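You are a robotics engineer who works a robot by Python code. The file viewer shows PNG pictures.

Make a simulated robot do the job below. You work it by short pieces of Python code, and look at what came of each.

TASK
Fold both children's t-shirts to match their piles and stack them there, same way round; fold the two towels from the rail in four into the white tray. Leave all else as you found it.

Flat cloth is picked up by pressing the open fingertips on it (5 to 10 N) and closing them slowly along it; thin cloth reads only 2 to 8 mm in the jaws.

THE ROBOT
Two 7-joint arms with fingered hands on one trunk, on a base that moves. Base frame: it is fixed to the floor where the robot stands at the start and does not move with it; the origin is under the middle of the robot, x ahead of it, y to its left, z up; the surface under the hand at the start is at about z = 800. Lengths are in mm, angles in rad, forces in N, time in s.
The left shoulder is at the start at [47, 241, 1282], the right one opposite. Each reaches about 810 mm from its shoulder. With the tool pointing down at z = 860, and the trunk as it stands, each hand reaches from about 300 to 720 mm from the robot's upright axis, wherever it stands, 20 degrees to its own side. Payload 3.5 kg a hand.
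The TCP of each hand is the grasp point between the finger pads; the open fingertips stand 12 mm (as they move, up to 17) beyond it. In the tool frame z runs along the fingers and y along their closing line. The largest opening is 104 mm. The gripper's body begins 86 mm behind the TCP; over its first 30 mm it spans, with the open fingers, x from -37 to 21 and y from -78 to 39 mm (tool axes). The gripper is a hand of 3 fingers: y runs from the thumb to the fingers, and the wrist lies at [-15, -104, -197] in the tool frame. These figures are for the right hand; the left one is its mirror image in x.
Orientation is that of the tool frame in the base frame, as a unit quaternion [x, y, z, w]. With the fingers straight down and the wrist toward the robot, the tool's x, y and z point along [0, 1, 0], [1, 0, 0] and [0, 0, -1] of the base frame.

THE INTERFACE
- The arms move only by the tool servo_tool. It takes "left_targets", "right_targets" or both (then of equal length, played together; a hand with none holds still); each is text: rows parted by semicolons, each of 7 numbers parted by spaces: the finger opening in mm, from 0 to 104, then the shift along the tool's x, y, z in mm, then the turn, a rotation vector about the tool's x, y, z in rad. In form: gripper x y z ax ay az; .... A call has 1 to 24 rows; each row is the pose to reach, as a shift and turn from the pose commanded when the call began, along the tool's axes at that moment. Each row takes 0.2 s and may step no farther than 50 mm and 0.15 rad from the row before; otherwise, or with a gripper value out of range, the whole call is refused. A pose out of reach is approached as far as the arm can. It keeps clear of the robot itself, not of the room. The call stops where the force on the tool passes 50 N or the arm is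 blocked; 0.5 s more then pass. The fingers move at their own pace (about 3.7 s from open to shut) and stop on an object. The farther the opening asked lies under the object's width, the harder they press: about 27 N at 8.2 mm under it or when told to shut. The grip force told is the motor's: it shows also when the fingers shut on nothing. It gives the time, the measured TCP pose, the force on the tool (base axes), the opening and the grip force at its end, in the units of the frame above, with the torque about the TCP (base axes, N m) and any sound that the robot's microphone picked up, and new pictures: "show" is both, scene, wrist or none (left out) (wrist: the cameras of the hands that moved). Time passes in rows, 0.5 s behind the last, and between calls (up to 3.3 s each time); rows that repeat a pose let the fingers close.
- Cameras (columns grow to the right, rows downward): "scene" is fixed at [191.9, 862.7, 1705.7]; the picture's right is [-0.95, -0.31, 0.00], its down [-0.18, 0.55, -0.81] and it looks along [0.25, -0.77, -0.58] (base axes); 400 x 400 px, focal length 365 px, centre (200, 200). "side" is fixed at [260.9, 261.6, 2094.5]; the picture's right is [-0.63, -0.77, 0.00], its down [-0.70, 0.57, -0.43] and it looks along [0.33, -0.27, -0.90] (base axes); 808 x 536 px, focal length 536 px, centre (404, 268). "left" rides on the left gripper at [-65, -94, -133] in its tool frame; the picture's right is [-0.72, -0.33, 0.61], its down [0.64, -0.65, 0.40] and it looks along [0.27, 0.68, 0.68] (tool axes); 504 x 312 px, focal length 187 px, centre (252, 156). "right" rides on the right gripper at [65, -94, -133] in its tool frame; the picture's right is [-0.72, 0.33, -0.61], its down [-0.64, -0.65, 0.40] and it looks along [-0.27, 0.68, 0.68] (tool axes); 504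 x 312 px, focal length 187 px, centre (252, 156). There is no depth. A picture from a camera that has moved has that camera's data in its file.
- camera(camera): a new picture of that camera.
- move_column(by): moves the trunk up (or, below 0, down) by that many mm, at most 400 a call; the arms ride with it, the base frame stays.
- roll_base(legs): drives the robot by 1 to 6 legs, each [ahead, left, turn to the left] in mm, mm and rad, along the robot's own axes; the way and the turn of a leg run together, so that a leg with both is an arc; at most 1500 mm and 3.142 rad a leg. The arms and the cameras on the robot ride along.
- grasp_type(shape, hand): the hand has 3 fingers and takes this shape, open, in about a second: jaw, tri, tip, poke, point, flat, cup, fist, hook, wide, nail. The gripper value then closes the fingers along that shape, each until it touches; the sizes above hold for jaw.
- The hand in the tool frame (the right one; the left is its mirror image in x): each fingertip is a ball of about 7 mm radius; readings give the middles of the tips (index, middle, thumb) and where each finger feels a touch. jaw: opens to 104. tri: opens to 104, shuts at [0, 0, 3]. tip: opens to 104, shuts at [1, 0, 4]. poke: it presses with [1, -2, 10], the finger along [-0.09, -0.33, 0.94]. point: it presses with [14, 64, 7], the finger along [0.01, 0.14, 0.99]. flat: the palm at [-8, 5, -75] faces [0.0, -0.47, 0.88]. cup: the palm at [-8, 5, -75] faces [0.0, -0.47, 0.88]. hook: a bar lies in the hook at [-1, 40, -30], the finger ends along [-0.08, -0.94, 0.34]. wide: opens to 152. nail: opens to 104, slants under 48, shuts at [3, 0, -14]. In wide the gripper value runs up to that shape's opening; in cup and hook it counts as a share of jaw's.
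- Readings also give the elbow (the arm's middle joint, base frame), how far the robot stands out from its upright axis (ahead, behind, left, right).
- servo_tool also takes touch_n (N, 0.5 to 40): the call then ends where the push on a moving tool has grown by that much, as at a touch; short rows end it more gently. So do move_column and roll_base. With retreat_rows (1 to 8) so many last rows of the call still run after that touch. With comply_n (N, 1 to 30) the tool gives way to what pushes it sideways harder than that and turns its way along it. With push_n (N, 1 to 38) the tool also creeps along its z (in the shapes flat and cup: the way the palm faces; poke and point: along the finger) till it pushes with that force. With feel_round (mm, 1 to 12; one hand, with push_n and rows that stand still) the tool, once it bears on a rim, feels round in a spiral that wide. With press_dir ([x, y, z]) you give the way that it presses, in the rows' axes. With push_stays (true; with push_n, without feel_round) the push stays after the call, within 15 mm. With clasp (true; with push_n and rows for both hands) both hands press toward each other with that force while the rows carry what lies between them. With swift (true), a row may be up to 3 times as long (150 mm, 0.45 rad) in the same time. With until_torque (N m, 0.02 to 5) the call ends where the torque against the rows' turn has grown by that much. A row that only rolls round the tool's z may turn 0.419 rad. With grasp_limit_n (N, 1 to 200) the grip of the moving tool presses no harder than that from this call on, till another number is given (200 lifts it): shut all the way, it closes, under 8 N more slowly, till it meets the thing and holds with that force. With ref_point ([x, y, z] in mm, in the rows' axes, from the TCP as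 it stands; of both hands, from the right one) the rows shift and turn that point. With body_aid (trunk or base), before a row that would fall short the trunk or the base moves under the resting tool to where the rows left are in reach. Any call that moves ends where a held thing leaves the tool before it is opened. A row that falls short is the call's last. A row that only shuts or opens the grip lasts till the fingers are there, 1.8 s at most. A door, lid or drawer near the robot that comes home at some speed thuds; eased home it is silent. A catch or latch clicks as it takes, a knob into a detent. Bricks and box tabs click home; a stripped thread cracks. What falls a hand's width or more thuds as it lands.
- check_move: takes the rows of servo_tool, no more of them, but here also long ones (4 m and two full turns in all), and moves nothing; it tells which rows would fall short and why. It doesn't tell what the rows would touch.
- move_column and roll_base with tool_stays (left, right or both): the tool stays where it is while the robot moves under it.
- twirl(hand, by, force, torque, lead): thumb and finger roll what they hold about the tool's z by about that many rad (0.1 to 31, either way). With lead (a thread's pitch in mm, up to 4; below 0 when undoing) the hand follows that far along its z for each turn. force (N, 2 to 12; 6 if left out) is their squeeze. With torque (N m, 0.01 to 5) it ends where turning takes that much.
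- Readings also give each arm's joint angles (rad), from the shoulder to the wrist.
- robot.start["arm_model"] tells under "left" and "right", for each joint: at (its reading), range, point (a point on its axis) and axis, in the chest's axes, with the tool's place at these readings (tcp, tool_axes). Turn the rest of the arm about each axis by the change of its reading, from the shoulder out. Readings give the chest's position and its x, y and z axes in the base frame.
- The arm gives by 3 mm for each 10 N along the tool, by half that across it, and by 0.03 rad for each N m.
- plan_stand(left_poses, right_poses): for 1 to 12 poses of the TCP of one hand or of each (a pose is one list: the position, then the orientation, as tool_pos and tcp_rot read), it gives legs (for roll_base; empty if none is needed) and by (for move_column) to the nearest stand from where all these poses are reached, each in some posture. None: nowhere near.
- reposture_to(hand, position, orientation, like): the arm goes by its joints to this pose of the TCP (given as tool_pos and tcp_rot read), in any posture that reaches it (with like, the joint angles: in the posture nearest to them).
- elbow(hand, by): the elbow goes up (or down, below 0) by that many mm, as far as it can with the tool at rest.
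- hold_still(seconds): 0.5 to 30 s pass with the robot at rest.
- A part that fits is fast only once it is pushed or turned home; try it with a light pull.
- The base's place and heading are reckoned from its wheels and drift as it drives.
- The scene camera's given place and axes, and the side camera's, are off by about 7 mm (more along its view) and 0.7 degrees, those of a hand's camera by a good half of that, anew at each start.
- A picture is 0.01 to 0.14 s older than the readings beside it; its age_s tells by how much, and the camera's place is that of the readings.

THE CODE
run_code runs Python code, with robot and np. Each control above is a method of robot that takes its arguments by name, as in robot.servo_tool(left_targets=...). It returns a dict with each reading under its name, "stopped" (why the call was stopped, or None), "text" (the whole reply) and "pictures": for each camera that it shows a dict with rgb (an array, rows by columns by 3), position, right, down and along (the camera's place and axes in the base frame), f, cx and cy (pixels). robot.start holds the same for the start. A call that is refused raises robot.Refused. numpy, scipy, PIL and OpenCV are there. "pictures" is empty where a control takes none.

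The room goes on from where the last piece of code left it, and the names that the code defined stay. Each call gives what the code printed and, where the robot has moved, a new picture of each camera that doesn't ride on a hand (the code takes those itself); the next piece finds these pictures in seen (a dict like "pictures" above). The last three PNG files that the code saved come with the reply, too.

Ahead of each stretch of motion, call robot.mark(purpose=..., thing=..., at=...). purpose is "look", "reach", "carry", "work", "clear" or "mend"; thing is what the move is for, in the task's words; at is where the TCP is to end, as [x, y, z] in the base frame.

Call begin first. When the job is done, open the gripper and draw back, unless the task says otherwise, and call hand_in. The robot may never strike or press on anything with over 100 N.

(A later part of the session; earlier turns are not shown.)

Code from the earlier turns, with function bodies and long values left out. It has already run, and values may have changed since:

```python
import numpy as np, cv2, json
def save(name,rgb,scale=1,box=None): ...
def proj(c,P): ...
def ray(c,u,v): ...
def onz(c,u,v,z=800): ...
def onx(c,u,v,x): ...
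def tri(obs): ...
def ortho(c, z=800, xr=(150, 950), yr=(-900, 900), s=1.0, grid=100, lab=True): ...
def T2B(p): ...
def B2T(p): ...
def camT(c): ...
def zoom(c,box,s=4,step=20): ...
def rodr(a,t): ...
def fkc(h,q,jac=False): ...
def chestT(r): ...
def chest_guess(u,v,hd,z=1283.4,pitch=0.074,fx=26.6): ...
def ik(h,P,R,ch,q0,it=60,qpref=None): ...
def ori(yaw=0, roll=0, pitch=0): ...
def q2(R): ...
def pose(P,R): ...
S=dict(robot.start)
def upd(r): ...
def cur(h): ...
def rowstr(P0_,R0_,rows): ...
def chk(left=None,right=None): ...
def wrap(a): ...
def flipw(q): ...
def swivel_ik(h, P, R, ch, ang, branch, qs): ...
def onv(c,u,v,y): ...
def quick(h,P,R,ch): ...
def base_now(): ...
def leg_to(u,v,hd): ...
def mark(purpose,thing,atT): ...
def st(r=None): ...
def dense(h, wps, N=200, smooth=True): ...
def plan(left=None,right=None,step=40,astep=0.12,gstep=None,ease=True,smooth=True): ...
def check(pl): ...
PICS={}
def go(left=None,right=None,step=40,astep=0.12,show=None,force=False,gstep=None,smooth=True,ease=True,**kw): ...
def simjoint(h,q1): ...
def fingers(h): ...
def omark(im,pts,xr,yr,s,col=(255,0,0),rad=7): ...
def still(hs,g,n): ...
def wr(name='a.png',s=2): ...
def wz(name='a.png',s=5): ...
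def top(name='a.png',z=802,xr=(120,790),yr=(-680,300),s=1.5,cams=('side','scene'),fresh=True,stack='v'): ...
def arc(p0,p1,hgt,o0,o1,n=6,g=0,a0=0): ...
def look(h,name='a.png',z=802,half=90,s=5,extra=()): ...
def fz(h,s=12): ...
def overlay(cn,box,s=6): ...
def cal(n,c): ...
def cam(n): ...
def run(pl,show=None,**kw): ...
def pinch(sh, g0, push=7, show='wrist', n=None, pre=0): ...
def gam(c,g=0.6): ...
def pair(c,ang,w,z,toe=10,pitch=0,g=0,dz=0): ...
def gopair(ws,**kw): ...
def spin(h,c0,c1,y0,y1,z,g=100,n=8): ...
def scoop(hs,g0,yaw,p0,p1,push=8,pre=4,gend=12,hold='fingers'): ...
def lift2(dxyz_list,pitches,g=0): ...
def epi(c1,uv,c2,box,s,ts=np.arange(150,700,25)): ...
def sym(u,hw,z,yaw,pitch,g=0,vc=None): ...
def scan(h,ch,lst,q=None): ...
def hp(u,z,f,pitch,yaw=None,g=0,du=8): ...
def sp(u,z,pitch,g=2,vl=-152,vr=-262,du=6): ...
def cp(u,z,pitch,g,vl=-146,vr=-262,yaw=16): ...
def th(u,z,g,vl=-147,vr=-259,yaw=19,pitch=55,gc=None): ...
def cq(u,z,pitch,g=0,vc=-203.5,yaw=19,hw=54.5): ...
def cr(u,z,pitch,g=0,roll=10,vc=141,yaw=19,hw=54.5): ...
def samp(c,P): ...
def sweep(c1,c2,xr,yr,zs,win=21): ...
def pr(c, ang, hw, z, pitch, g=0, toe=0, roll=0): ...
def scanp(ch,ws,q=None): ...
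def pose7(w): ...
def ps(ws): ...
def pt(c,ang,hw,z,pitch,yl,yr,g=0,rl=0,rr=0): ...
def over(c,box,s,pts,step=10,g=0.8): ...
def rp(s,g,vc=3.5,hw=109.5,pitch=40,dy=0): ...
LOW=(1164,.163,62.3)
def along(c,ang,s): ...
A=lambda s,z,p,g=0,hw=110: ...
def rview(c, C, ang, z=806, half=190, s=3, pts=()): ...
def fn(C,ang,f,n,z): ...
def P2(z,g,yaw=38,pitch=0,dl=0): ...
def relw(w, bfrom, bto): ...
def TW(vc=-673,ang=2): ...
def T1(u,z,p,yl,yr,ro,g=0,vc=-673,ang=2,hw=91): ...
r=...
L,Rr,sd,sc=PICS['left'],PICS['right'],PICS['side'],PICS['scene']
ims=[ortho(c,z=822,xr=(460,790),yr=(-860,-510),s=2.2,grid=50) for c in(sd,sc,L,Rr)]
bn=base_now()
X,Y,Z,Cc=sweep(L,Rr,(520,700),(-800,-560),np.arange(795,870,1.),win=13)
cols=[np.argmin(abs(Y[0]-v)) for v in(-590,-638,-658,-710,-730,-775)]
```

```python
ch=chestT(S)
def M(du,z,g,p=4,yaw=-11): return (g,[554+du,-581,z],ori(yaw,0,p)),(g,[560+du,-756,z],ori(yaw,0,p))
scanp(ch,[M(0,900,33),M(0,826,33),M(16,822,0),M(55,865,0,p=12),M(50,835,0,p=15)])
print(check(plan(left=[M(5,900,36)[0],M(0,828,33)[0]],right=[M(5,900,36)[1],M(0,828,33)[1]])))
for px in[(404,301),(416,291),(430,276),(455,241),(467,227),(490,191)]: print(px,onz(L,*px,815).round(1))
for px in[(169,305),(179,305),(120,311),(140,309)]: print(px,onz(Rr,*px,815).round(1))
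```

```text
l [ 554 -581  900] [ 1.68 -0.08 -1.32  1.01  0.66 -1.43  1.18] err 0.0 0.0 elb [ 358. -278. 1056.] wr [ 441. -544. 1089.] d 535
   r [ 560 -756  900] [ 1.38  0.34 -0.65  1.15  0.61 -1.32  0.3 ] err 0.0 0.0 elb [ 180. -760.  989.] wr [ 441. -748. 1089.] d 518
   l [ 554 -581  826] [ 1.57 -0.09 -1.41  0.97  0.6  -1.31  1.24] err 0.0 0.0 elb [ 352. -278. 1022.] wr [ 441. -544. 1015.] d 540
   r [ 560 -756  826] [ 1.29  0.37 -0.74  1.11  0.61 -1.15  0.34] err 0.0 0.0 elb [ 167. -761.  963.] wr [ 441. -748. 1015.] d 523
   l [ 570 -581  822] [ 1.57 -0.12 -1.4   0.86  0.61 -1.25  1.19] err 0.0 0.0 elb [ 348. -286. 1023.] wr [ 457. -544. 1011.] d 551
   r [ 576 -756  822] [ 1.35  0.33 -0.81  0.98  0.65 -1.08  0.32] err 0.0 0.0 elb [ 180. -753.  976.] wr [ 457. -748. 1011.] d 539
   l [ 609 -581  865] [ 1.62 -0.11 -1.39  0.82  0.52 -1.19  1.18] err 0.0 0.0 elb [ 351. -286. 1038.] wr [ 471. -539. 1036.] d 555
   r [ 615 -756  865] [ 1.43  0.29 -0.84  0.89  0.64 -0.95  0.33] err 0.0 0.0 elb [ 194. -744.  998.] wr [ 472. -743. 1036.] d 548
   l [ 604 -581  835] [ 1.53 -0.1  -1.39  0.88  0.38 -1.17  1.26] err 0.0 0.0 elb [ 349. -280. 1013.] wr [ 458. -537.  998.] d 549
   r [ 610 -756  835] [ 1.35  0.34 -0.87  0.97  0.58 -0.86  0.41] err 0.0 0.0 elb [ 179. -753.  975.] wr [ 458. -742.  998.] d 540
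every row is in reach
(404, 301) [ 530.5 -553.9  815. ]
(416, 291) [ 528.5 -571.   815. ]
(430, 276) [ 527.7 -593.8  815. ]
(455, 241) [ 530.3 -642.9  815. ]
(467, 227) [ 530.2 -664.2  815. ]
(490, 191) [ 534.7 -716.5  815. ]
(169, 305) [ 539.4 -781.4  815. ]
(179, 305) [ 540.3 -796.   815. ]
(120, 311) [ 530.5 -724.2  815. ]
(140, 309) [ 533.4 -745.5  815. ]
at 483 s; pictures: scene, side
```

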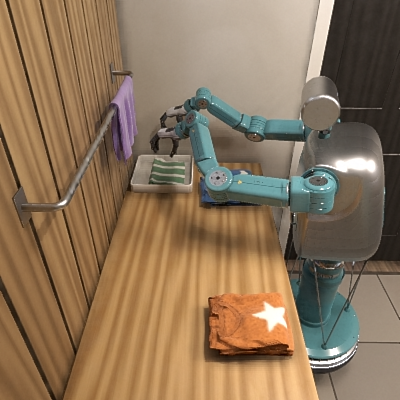

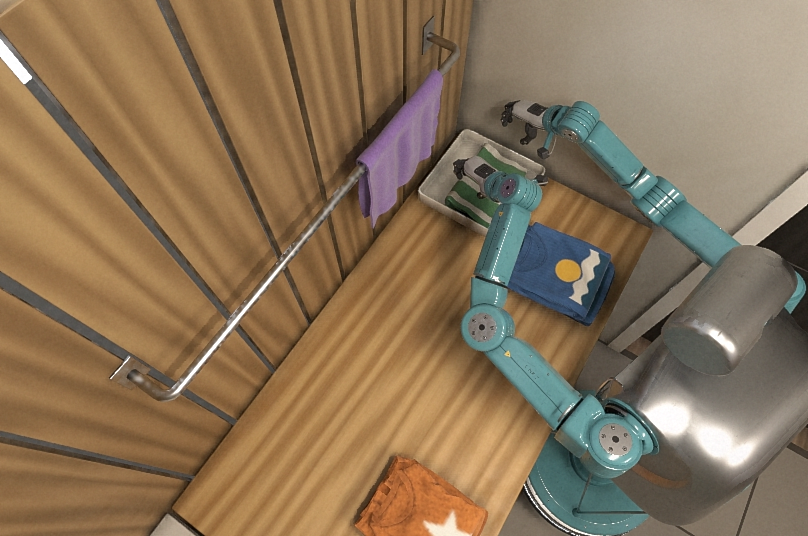

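```python
def M(du,z,g,p=5,yaw=-11): return (g,[555+du,-581,z],ori(yaw,0,p)),(g,[562+du,-757,z],ori(yaw,0,p))
mark('mend','green towel',[558,-669,825])
r=gopair([M(8,920,38,yaw=-13),M(0,840,33)],step=28,show='wrist')
st(r)
L,Rr=PICS['left'],PICS['right']
pts=list(fingers('left'))+list(fingers('right'))
save('a.png',np.hstack([rview(c,(590,-670),0,z=820,half=150,s=2.6,pts=pts) for c in(L,Rr)]))
wr('c.png')
```

```text
stopped: None | t 485.4 | []
  left [ 554.8 -581.4  840.2] z [ 0.09 -0.01 -1.  ] y [ 0.98 -0.19  0.09] open 33.3 gf 0.2 F [0.1 0.1 0.6] q [ 1.65 -0.08 -1.51  0.99  0.69 -1.29  1.3 ] elb [ 357. -276. 1041.]
  right [ 562.3 -756.4  840.2] z [ 0.09 -0.02 -1.  ] y [ 0.98 -0.2   0.09] open 32.7 gf 0.1 F [0.1 0.2 0. ] q [ 1.23  0.28 -0.53  1.13  0.47 -1.23  0.24] elb [ 172. -742.  948.]
at 485 s; pictures: scene, side, a.png, c.png
```

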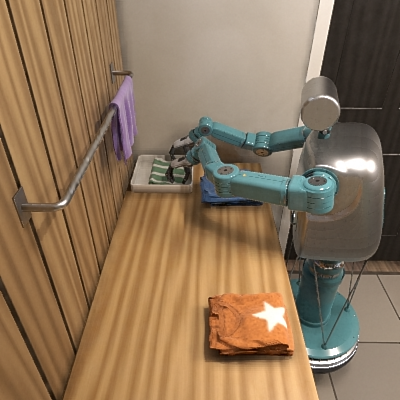

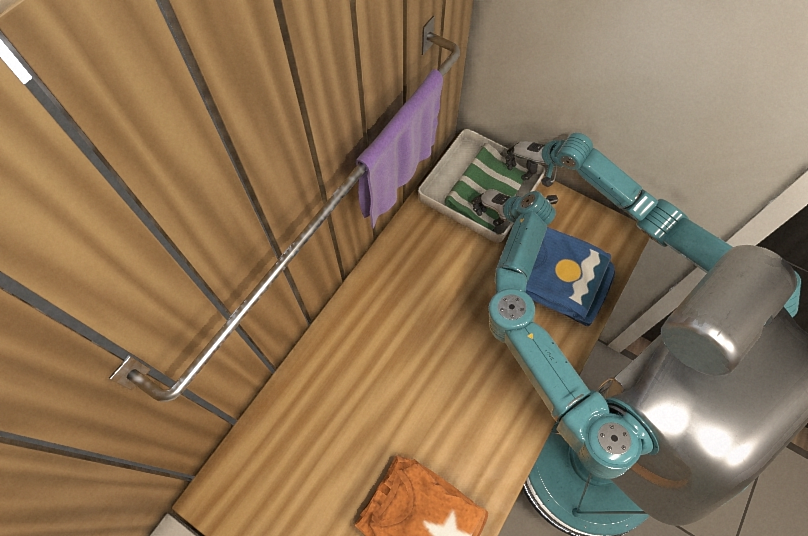

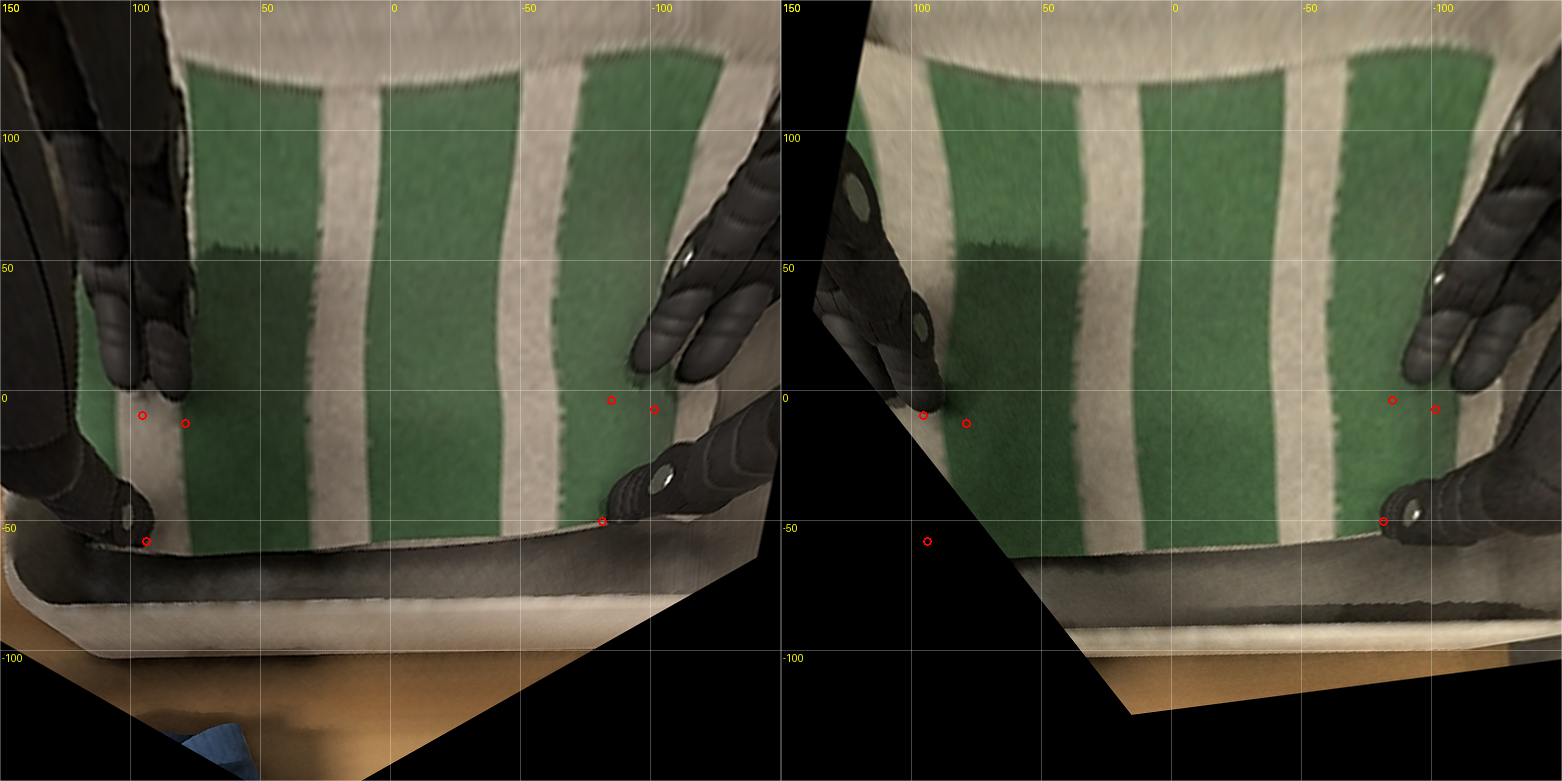

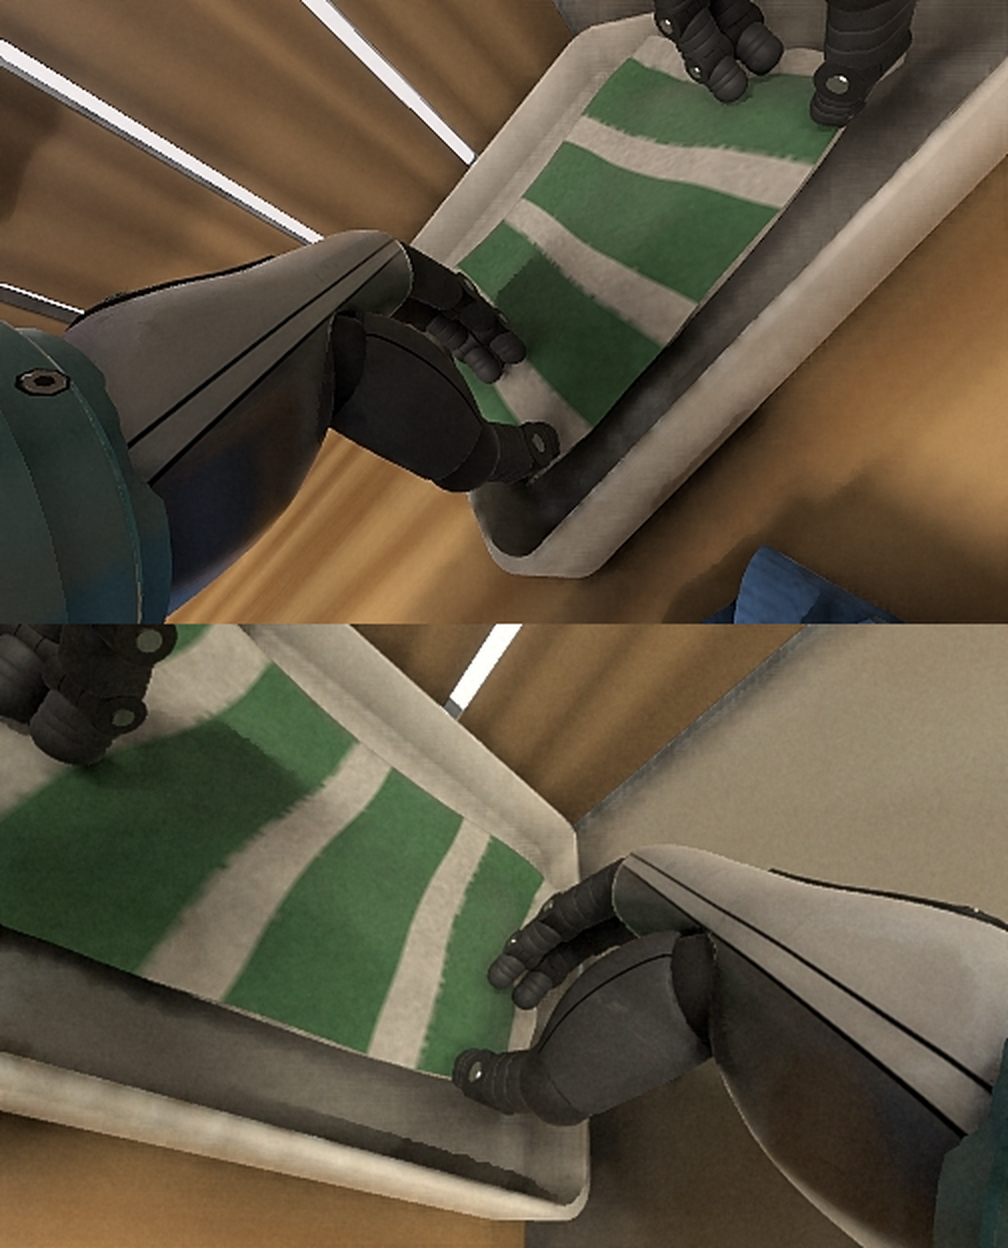

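```python
def M(du,z,g,p=5,yaw=-11): return (g,[556+du,-581,z],ori(yaw,0,p)),(g,[566+du,-757,z],ori(yaw,0,p))
r=gopair([M(0,829,33)],step=8,ease=False)
st(r)
r=pinch({'left':15,'right':15},33,push=7,pre=3,show=None)
st(r); print(S['left_fingertips'],S['right_fingertips'])
r=gopair([M(17,845,0),M(26,866,0,p=8)],step=10,show='wrist')
st(r); print(S['left_fingertips'],S['right_fingertips'])
for n in ['side','scene']: cam(n)
save('a.png',np.hstack([over(PICS['side'],(410,100,580,260),4.5,[],20),over(PICS['scene'],(120,110,210,200),8,[],20)]))
wr('c.png')
```

```text
stopped: None | t 486.4 | []
  left [ 555.4 -580.6  829. ] z [ 0.09 -0.01 -1.  ] y [ 0.98 -0.19  0.09] open 33.5 gf 0.0 F [-0.3  0.4  2.5] q [ 1.62 -0.08 -1.52  0.98  0.68 -1.28  1.3 ] elb [ 356. -277. 1035.]
  right [ 566.1 -756.3  829.6] z [ 0.09 -0.02 -1.  ] y [ 0.98 -0.19  0.09] open 32.7 gf 0.0 F [-0.8  0.9  0.5] q [ 1.23  0.27 -0.53  1.09  0.47 -1.19  0.22] elb [ 173. -739.  947.]
stopped: None | t 489.3 | []
  left [ 570.  -584.5  826.5] z [ 0.09 -0.02 -1.  ] y [ 0.98 -0.19  0.09] open 4.1 gf 26.9 F [-0.2 -1.3  6.3] q [ 1.62 -0.12 -1.51  0.86  0.68 -1.21  1.24] elb [ 350. -288. 1034.]
  right [ 581.5 -758.6  825.9] z [ 0.09 -0.02 -1.  ] y [ 0.98 -0.19  0.09] open 8.2 gf 27.6 F [-1.6  1.3  6.8] q [ 1.28  0.23 -0.53  0.95  0.47 -1.12  0.18] elb [ 186. -729.  959.]
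[[-8.1, 4.4, 1.9], [10.9, 7.0, 3.1], [0.8, 0.4, -0.8]] [[3.4, 9.3, 3.3], [-10.8, 10.2, 2.8], [0.9, -5.5, -0.3]]
STOPPED stopped in row 1 (left hand): the held thing left the tool; the commanded pose is now the measured one
!! left off by 39.7
!! right off by 39.2
stopped: stopped in row 1 (left hand): the held thing left the tool; the commanded pose is now the measured one | t 490.9 | []
  left [ 570.6 -583.1  828. ] z [ 0.09 -0.02 -1.  ] y [ 0.98 -0.19  0.09] open 0.0 gf 26.8 F [ 0.2 -0.8  2.6] q [ 1.62 -0.11 -1.5   0.87  0.69 -1.22  1.24] elb [ 351. -285. 1035.]
  right [ 581.6 -757.9  828.2] z [ 0.09 -0.01 -1.  ] y [ 0.98 -0.19  0.1 ] open 4.7 gf 26.7 F [-0.4  2.3  2.6] q [ 1.28  0.23 -0.53  0.97  0.47 -1.13  0.18] elb [ 185. -730.  959.]
[[-7.2, 0.2, 2.1], [11.3, -1.1, 4.1], [1.6, 9.3, -1.2]] [[4.9, 8.8, 3.9], [-11.4, 9.0, 3.2], [1.2, -6.0, 0.9]]
at 492 s; pictures: scene, side, a.png, c.png
```

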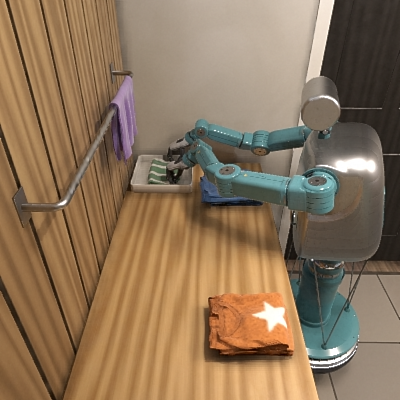

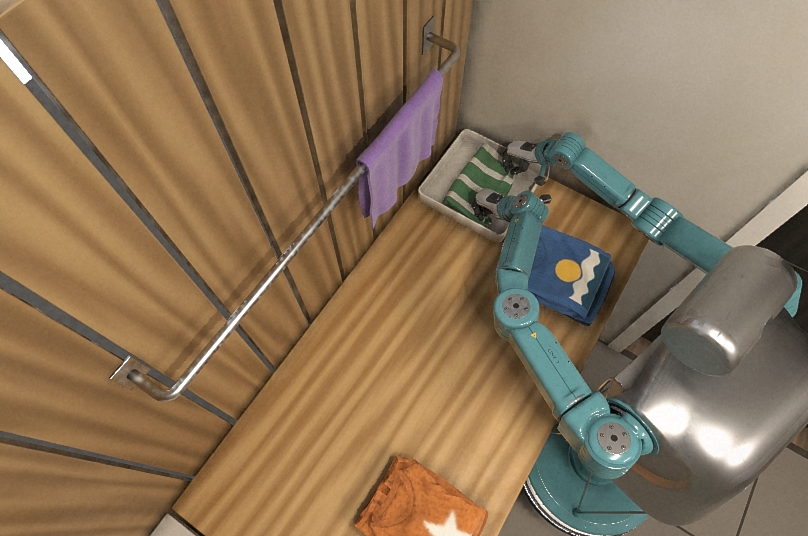

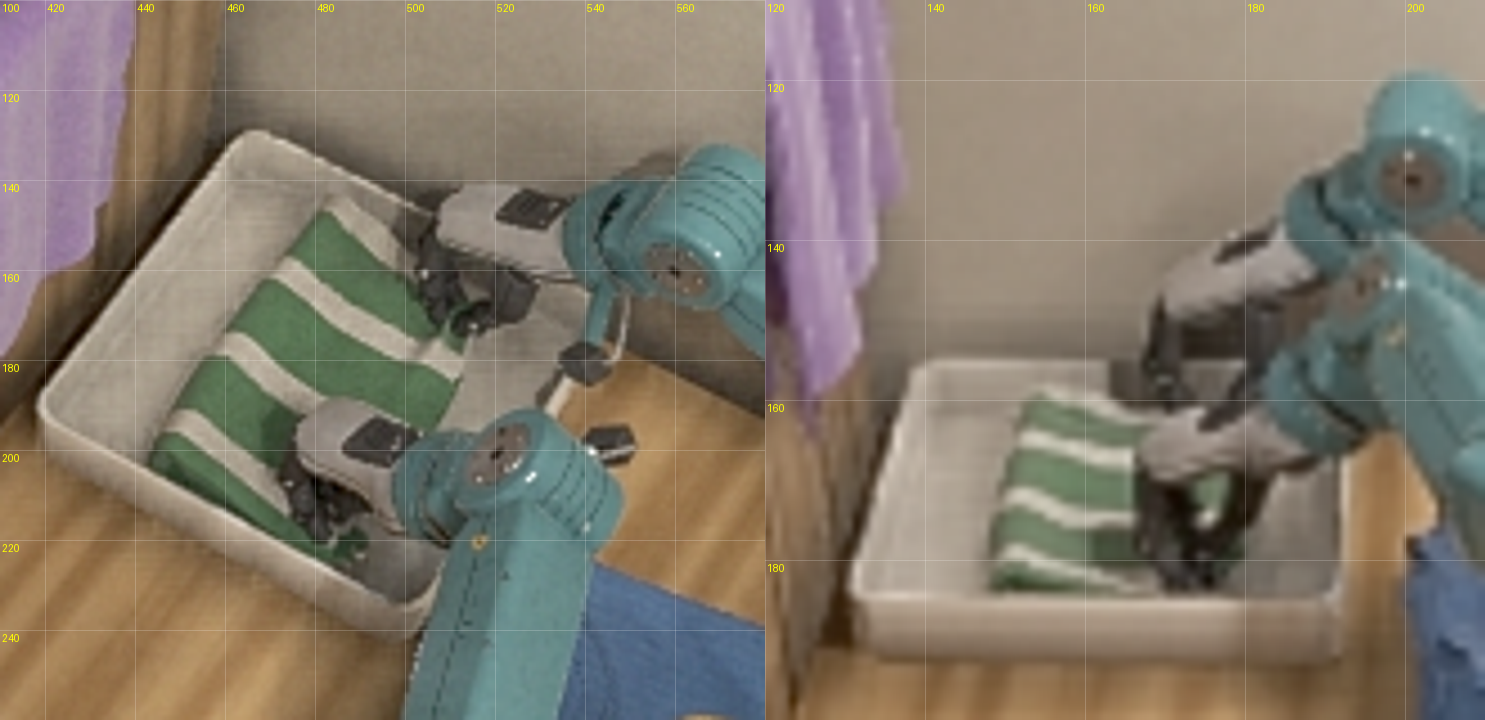

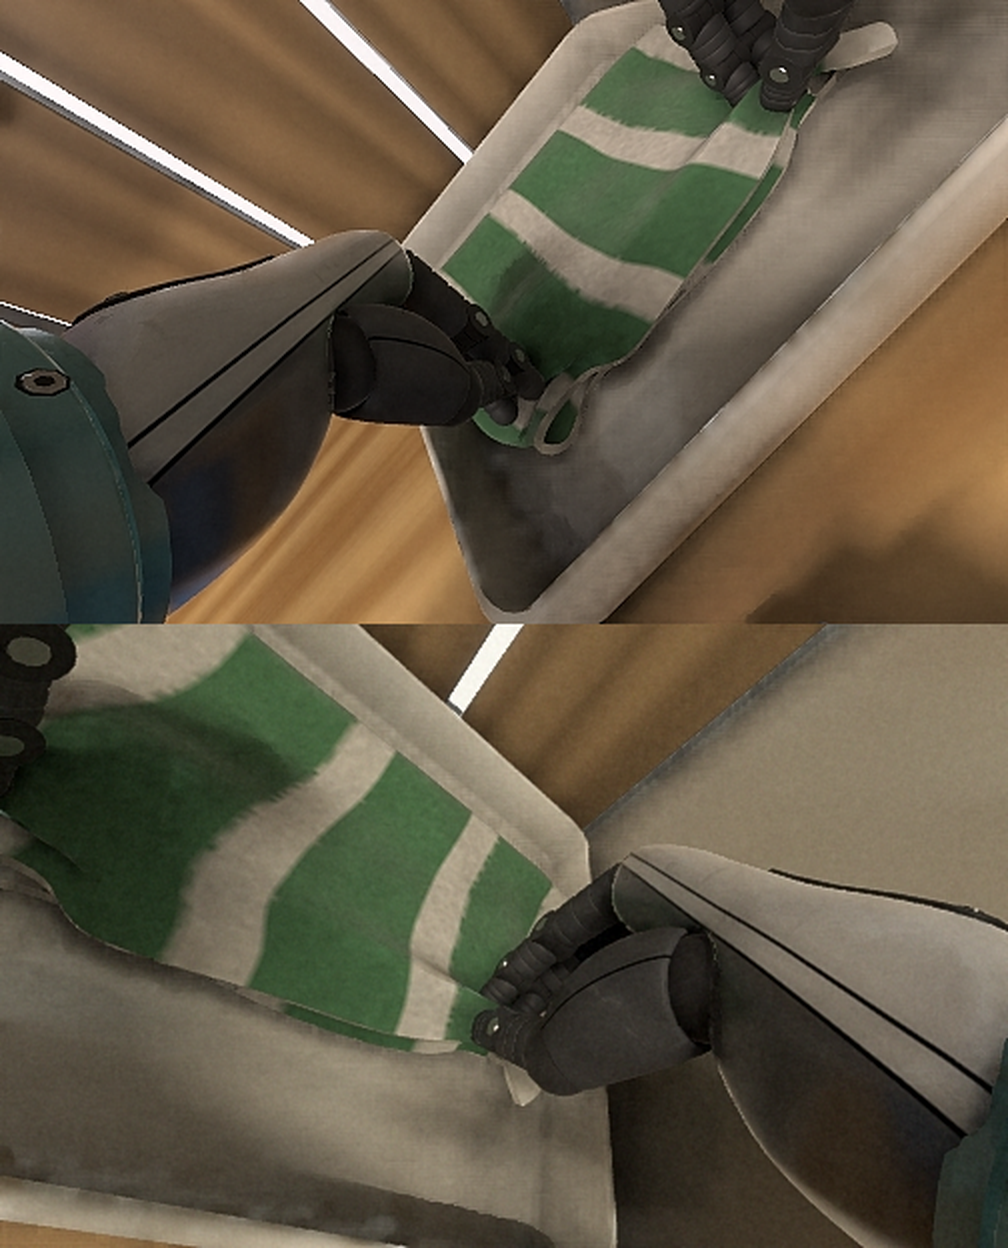

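```python
L,Rr=PICS['left'],PICS['right']
pts=list(fingers('left'))+list(fingers('right'))
print(np.round(pts))
save('a.png',np.hstack([rview(gam(c,.6),(590,-670),0,z=820,half=150,s=2.6,pts=pts) for c in(L,Rr)]))
save('b.png',np.hstack([zoom(gam(L,.5),(220,140,350,250),6.5,0),zoom(gam(L,.5),(340,0,460,110),6.5,0)]))
save('c.png',np.hstack([zoom(gam(Rr,.5),(0,70,120,190),6.5,0),zoom(gam(Rr,.5),(170,140,290,260),6.5,0)]))
```

```text
[[ 570. -590.  826.]
 [ 572. -572.  824.]
 [ 580. -583.  830.]
 [ 591. -755.  825.]
 [ 589. -771.  826.]
 [ 576. -756.  827.]]
at 492 s; pictures: a.png, b.png, c.png
```

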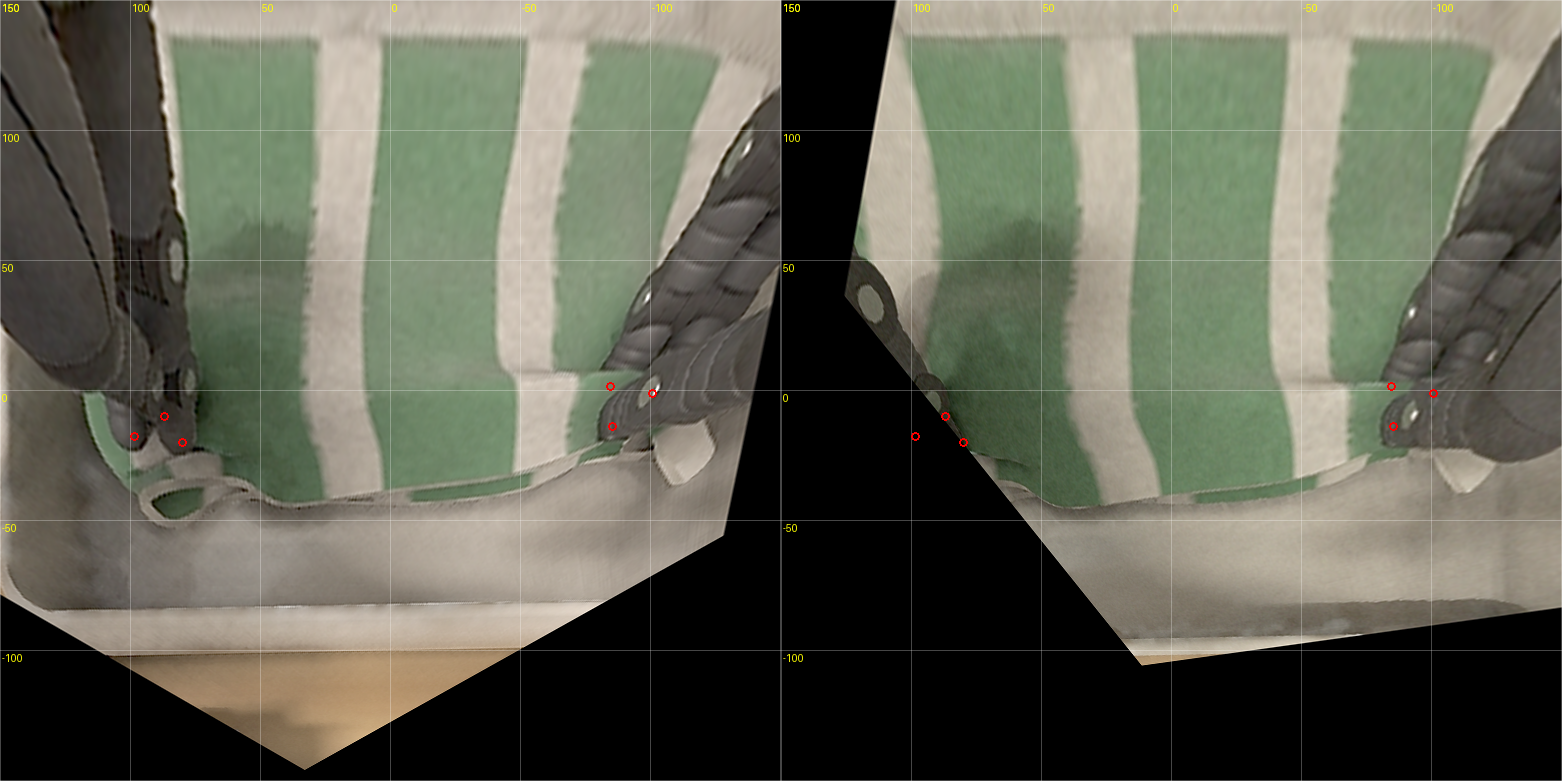

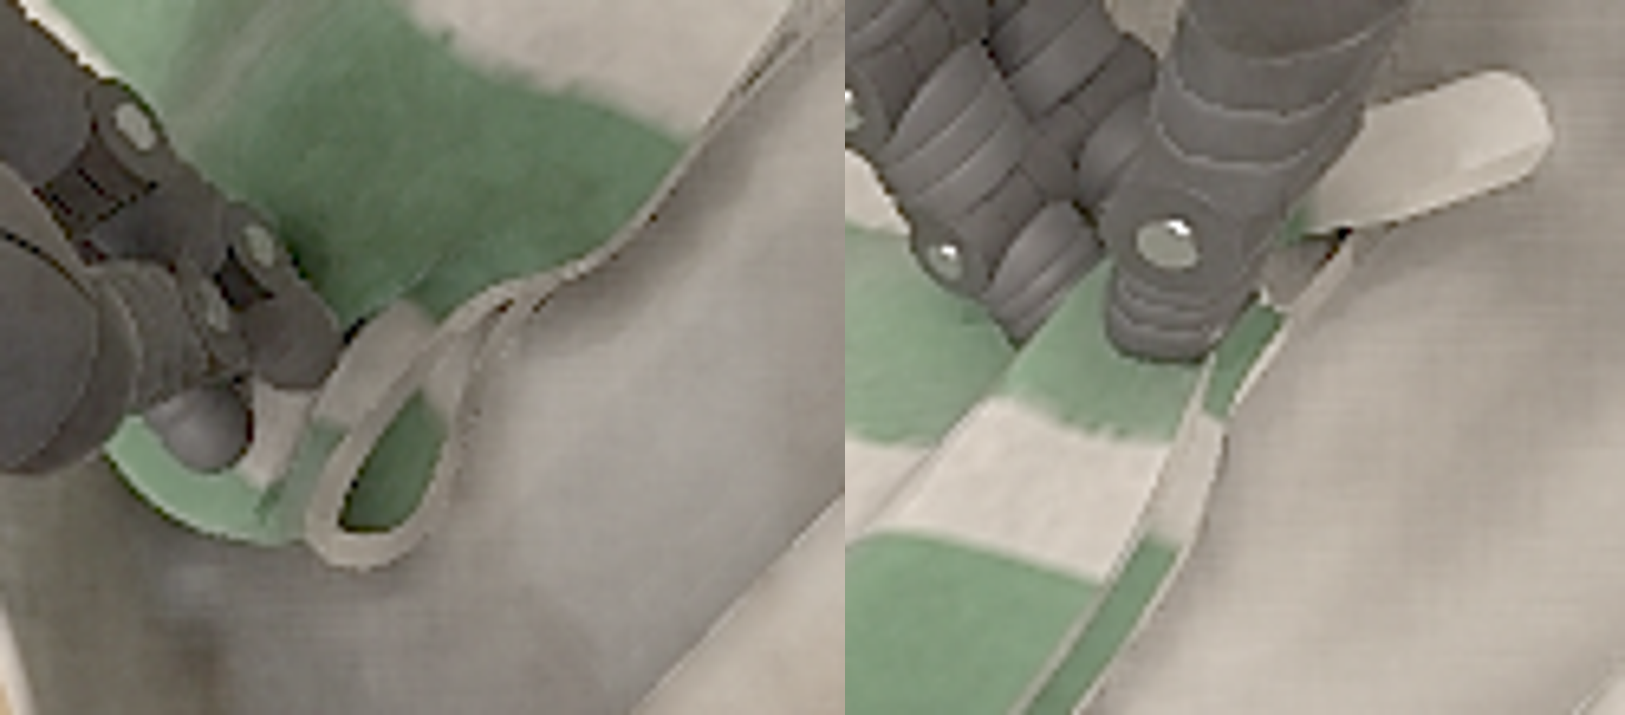

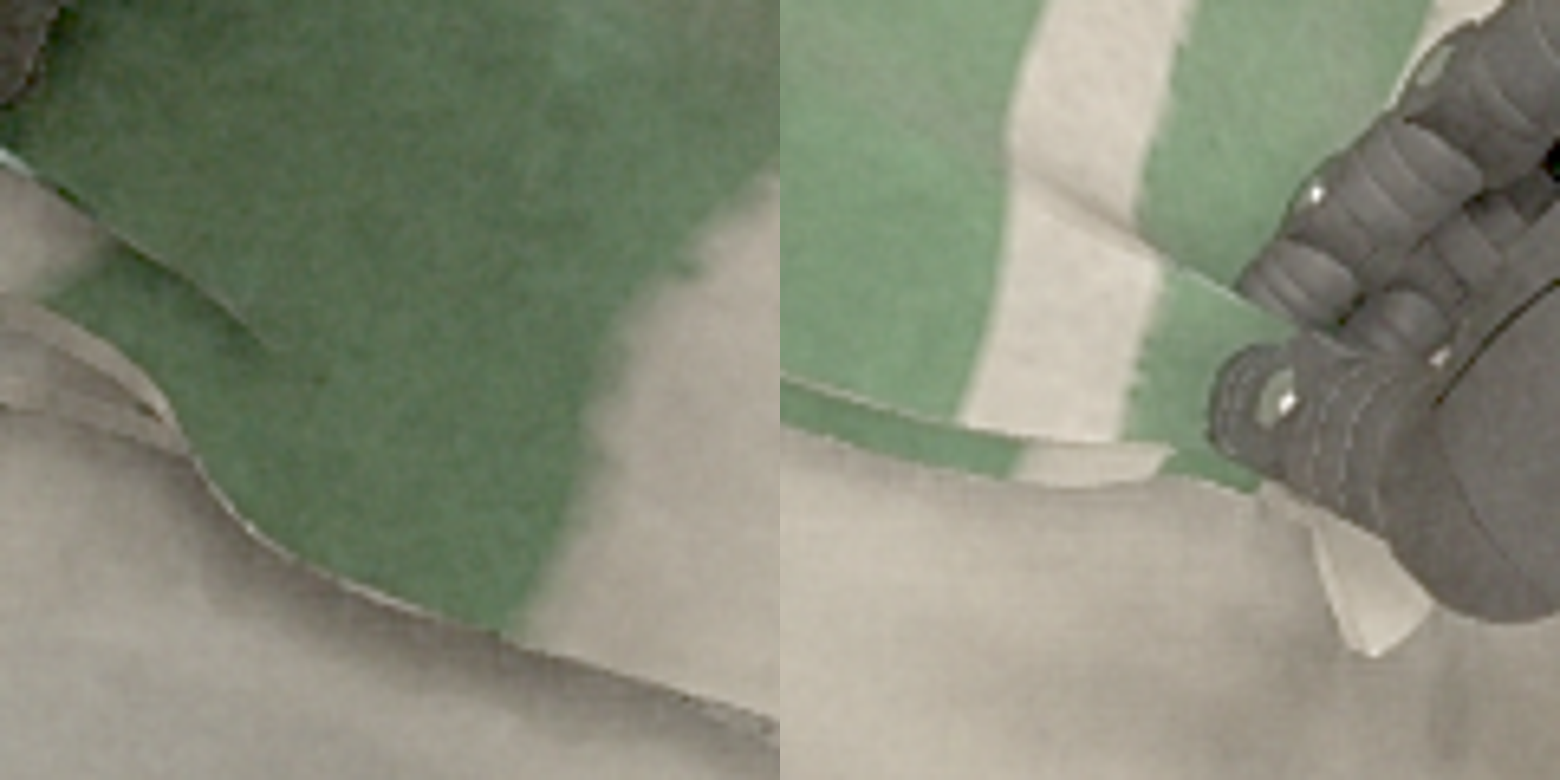

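```python
r=go(left=[(12,[571,-584,838],ori(-12,0,5)),(32,[572,-590,856],ori(-16,0,5))],right=[(0,[582,-758,840],ori(-11,0,5)),(0,[592,-757,864],ori(-11,0,7))],step=9,gstep=5.5,show='wrist')
st(r); print(S['left_fingertips'],S['right_fingertips'])
L,Rr=PICS['left'],PICS['right']
pts=list(fingers('left'))+list(fingers('right'))
save('a.png',np.hstack([rview(gam(c,.6),(590,-670),0,z=818,half=150,s=2.6,pts=pts) for c in(L,Rr)]))
wr('c.png')
```

```text
stopped: None | t 493.8 | []
  left [ 572.  -590.7  855.7] z [ 0.09 -0.02 -1.  ] y [ 0.96 -0.27  0.09] open 26.9 gf 0.1 F [ 0.  -0.3  0. ] q [ 1.66 -0.1  -1.47  0.89  0.73 -1.21  1.13] elb [ 355. -284. 1048.]
  right [ 592.1 -758.1  862.4] z [ 0.12 -0.02 -0.99] y [ 0.97 -0.19  0.12] open 4.6 gf 27.0 F [-0.1  0.4 -0.7] q [ 1.34  0.22 -0.52  0.95  0.47 -1.16  0.18] elb [ 194. -729.  976.]
[[-7.9, 23.3, 6.6], [12.0, 22.5, 3.2], [1.5, -24.4, 1.5]] [[4.9, 8.8, 3.9], [-11.4, 9.0, 3.2], [1.2, -6.0, 0.9]]
at 494 s; pictures: scene, side, a.png, c.png
```

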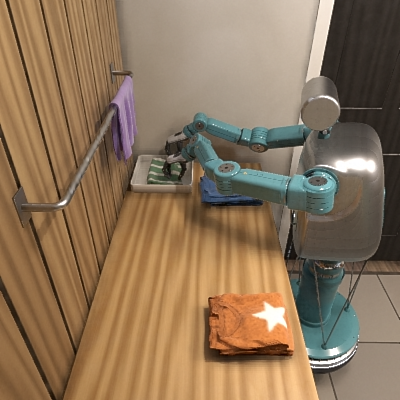

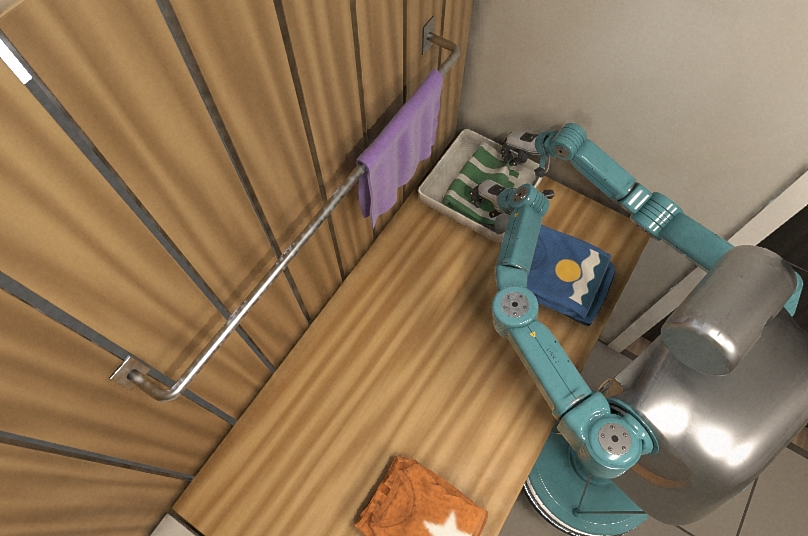

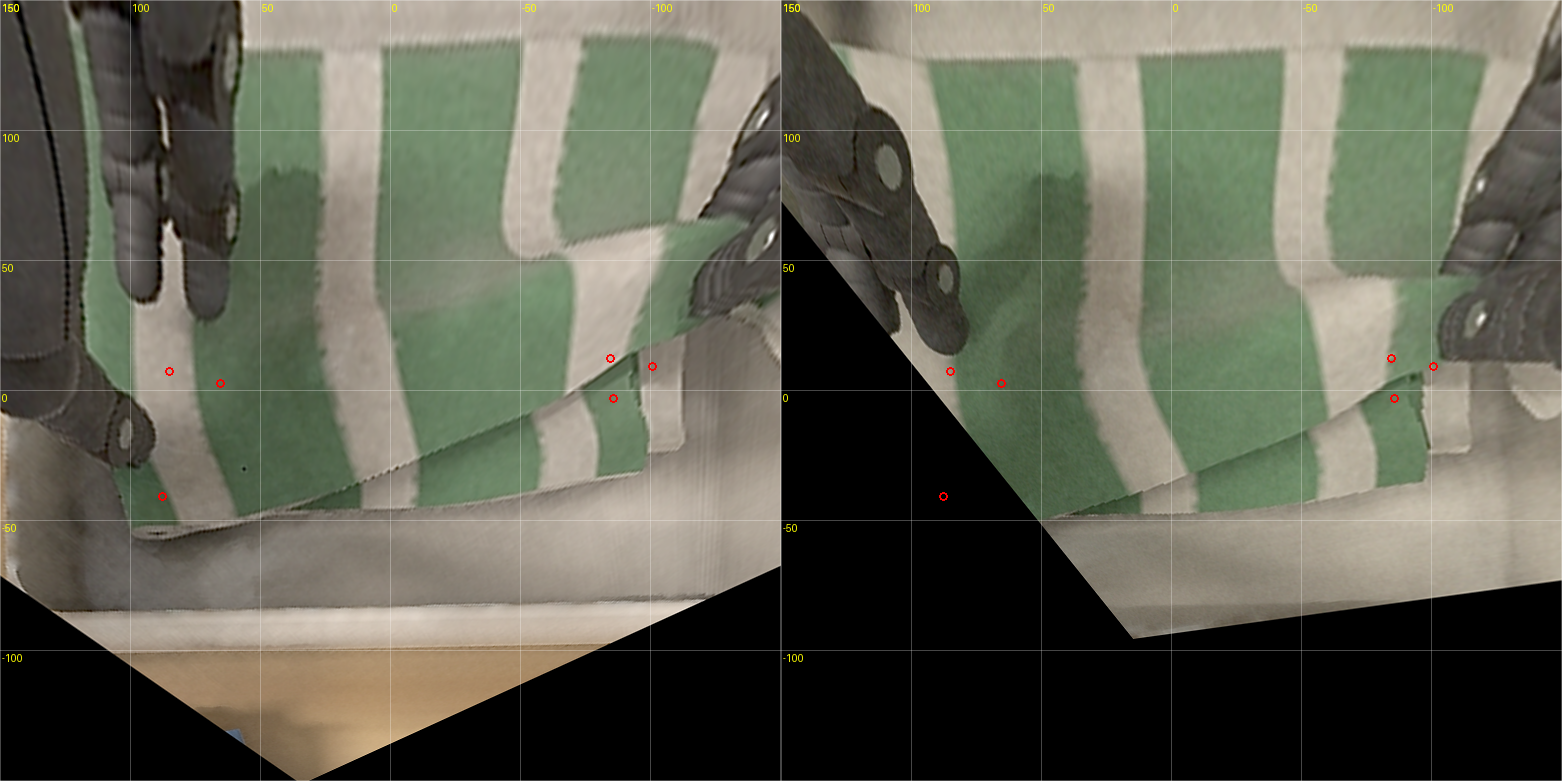

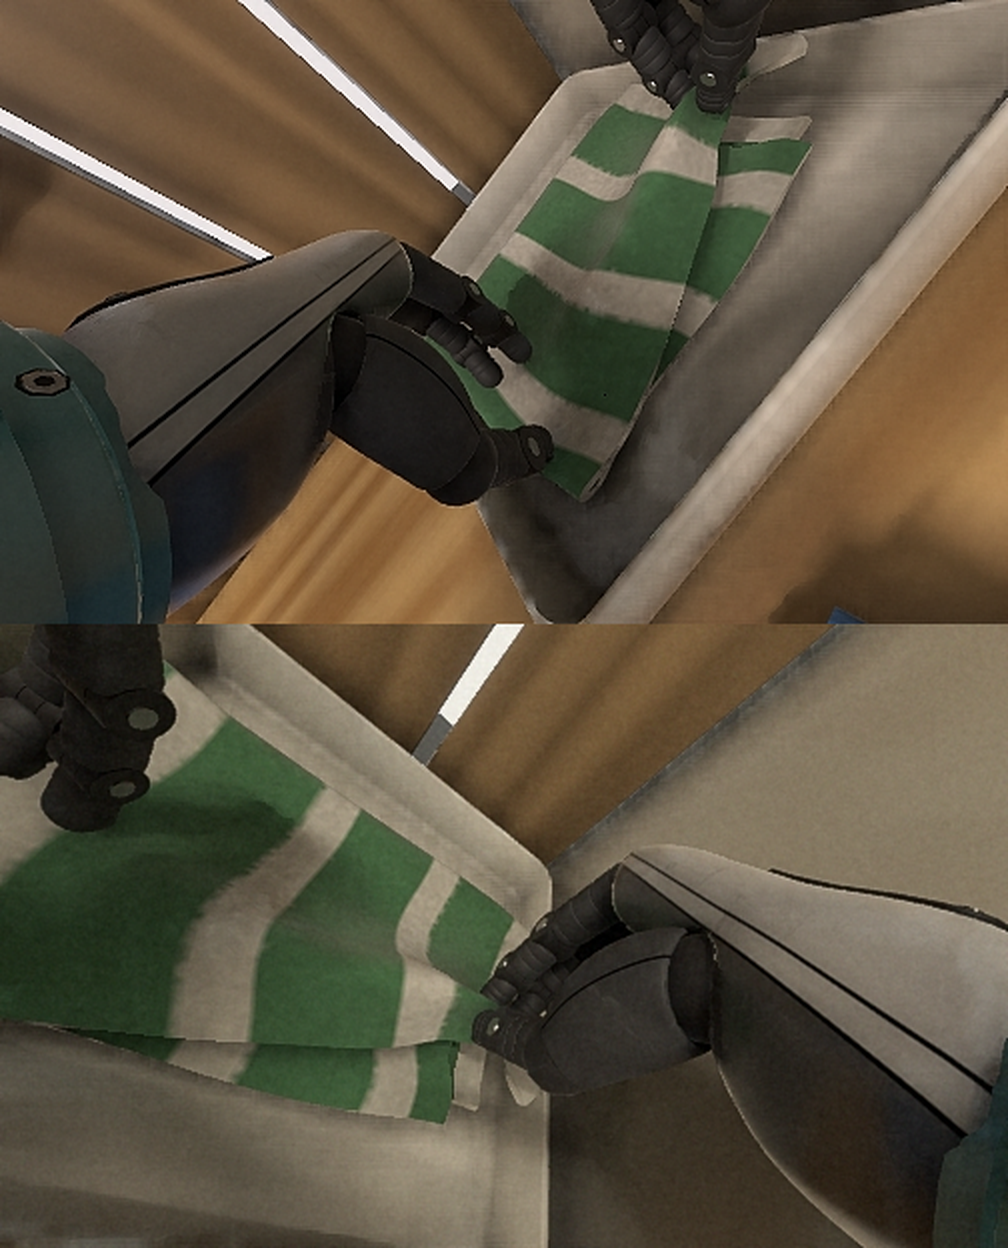

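```python
for n in ['side','scene']: cam(n)
sd,sc=PICS['side'],PICS['scene']
save('a.png',np.hstack([zoom(gam(sd,.55),(435,170,515,245),10,10),zoom(gam(L,.5),(225,170,335,273),7.3,10)[:750]]))
for px in[(292,250),(270,235),(300,245)]: print(px,onz(L,*px,818).round(1))
```

```text
(292, 250) [ 534.5 -572.1  818. ]
(270, 235) [ 561.4 -563.5  818. ]
(300, 245) [ 531.9 -580.7  818. ]
at 494 s; pictures: a.png
```

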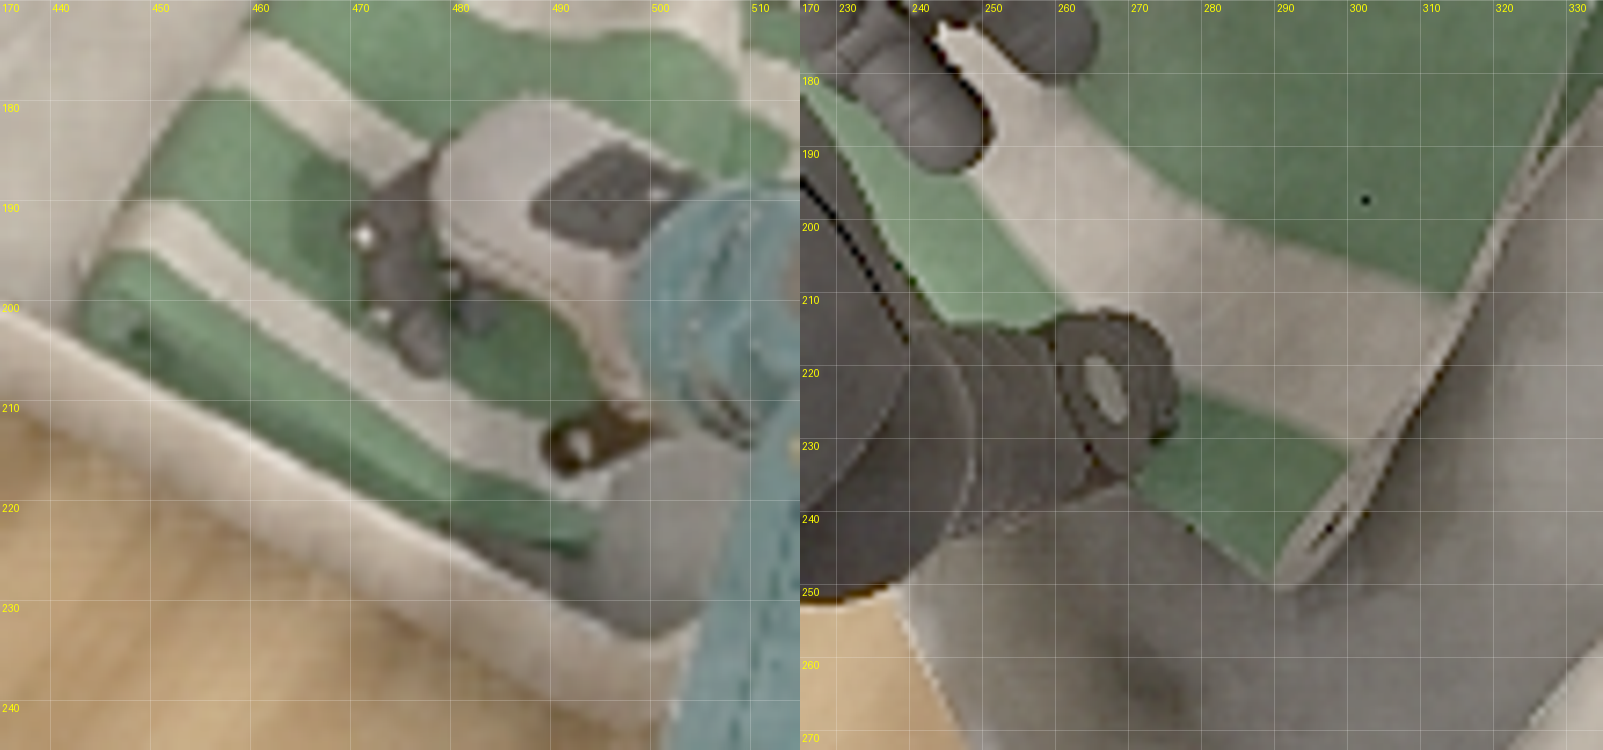

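```python
print('side: bottom?',onz(sd,479,222,812).round(),'top corner',onz(sd,494,224.5,820).round(),'fold',onz(sd,442.5,201,825).round(), 'thumb',onz(sd,491.5,215,850).round(),fingers('left')[2].round())
print('left cam bit',onz(L,278,242,812).round(1))
save('a.png',ortho(gam(sd,.55),z=818,xr=(480,700),yr=(-700,-550),s=5,grid=20))
```

```text
side: bottom? [ 554. -592.  812.] top corner [ 514. -602.  820.] fold [ 670. -589.  825.] thumb [ 529. -607.  850.] [ 549. -583.  852.]
left cam bit [ 553.3 -563.8  812. ]
at 494 s; pictures: a.png
```

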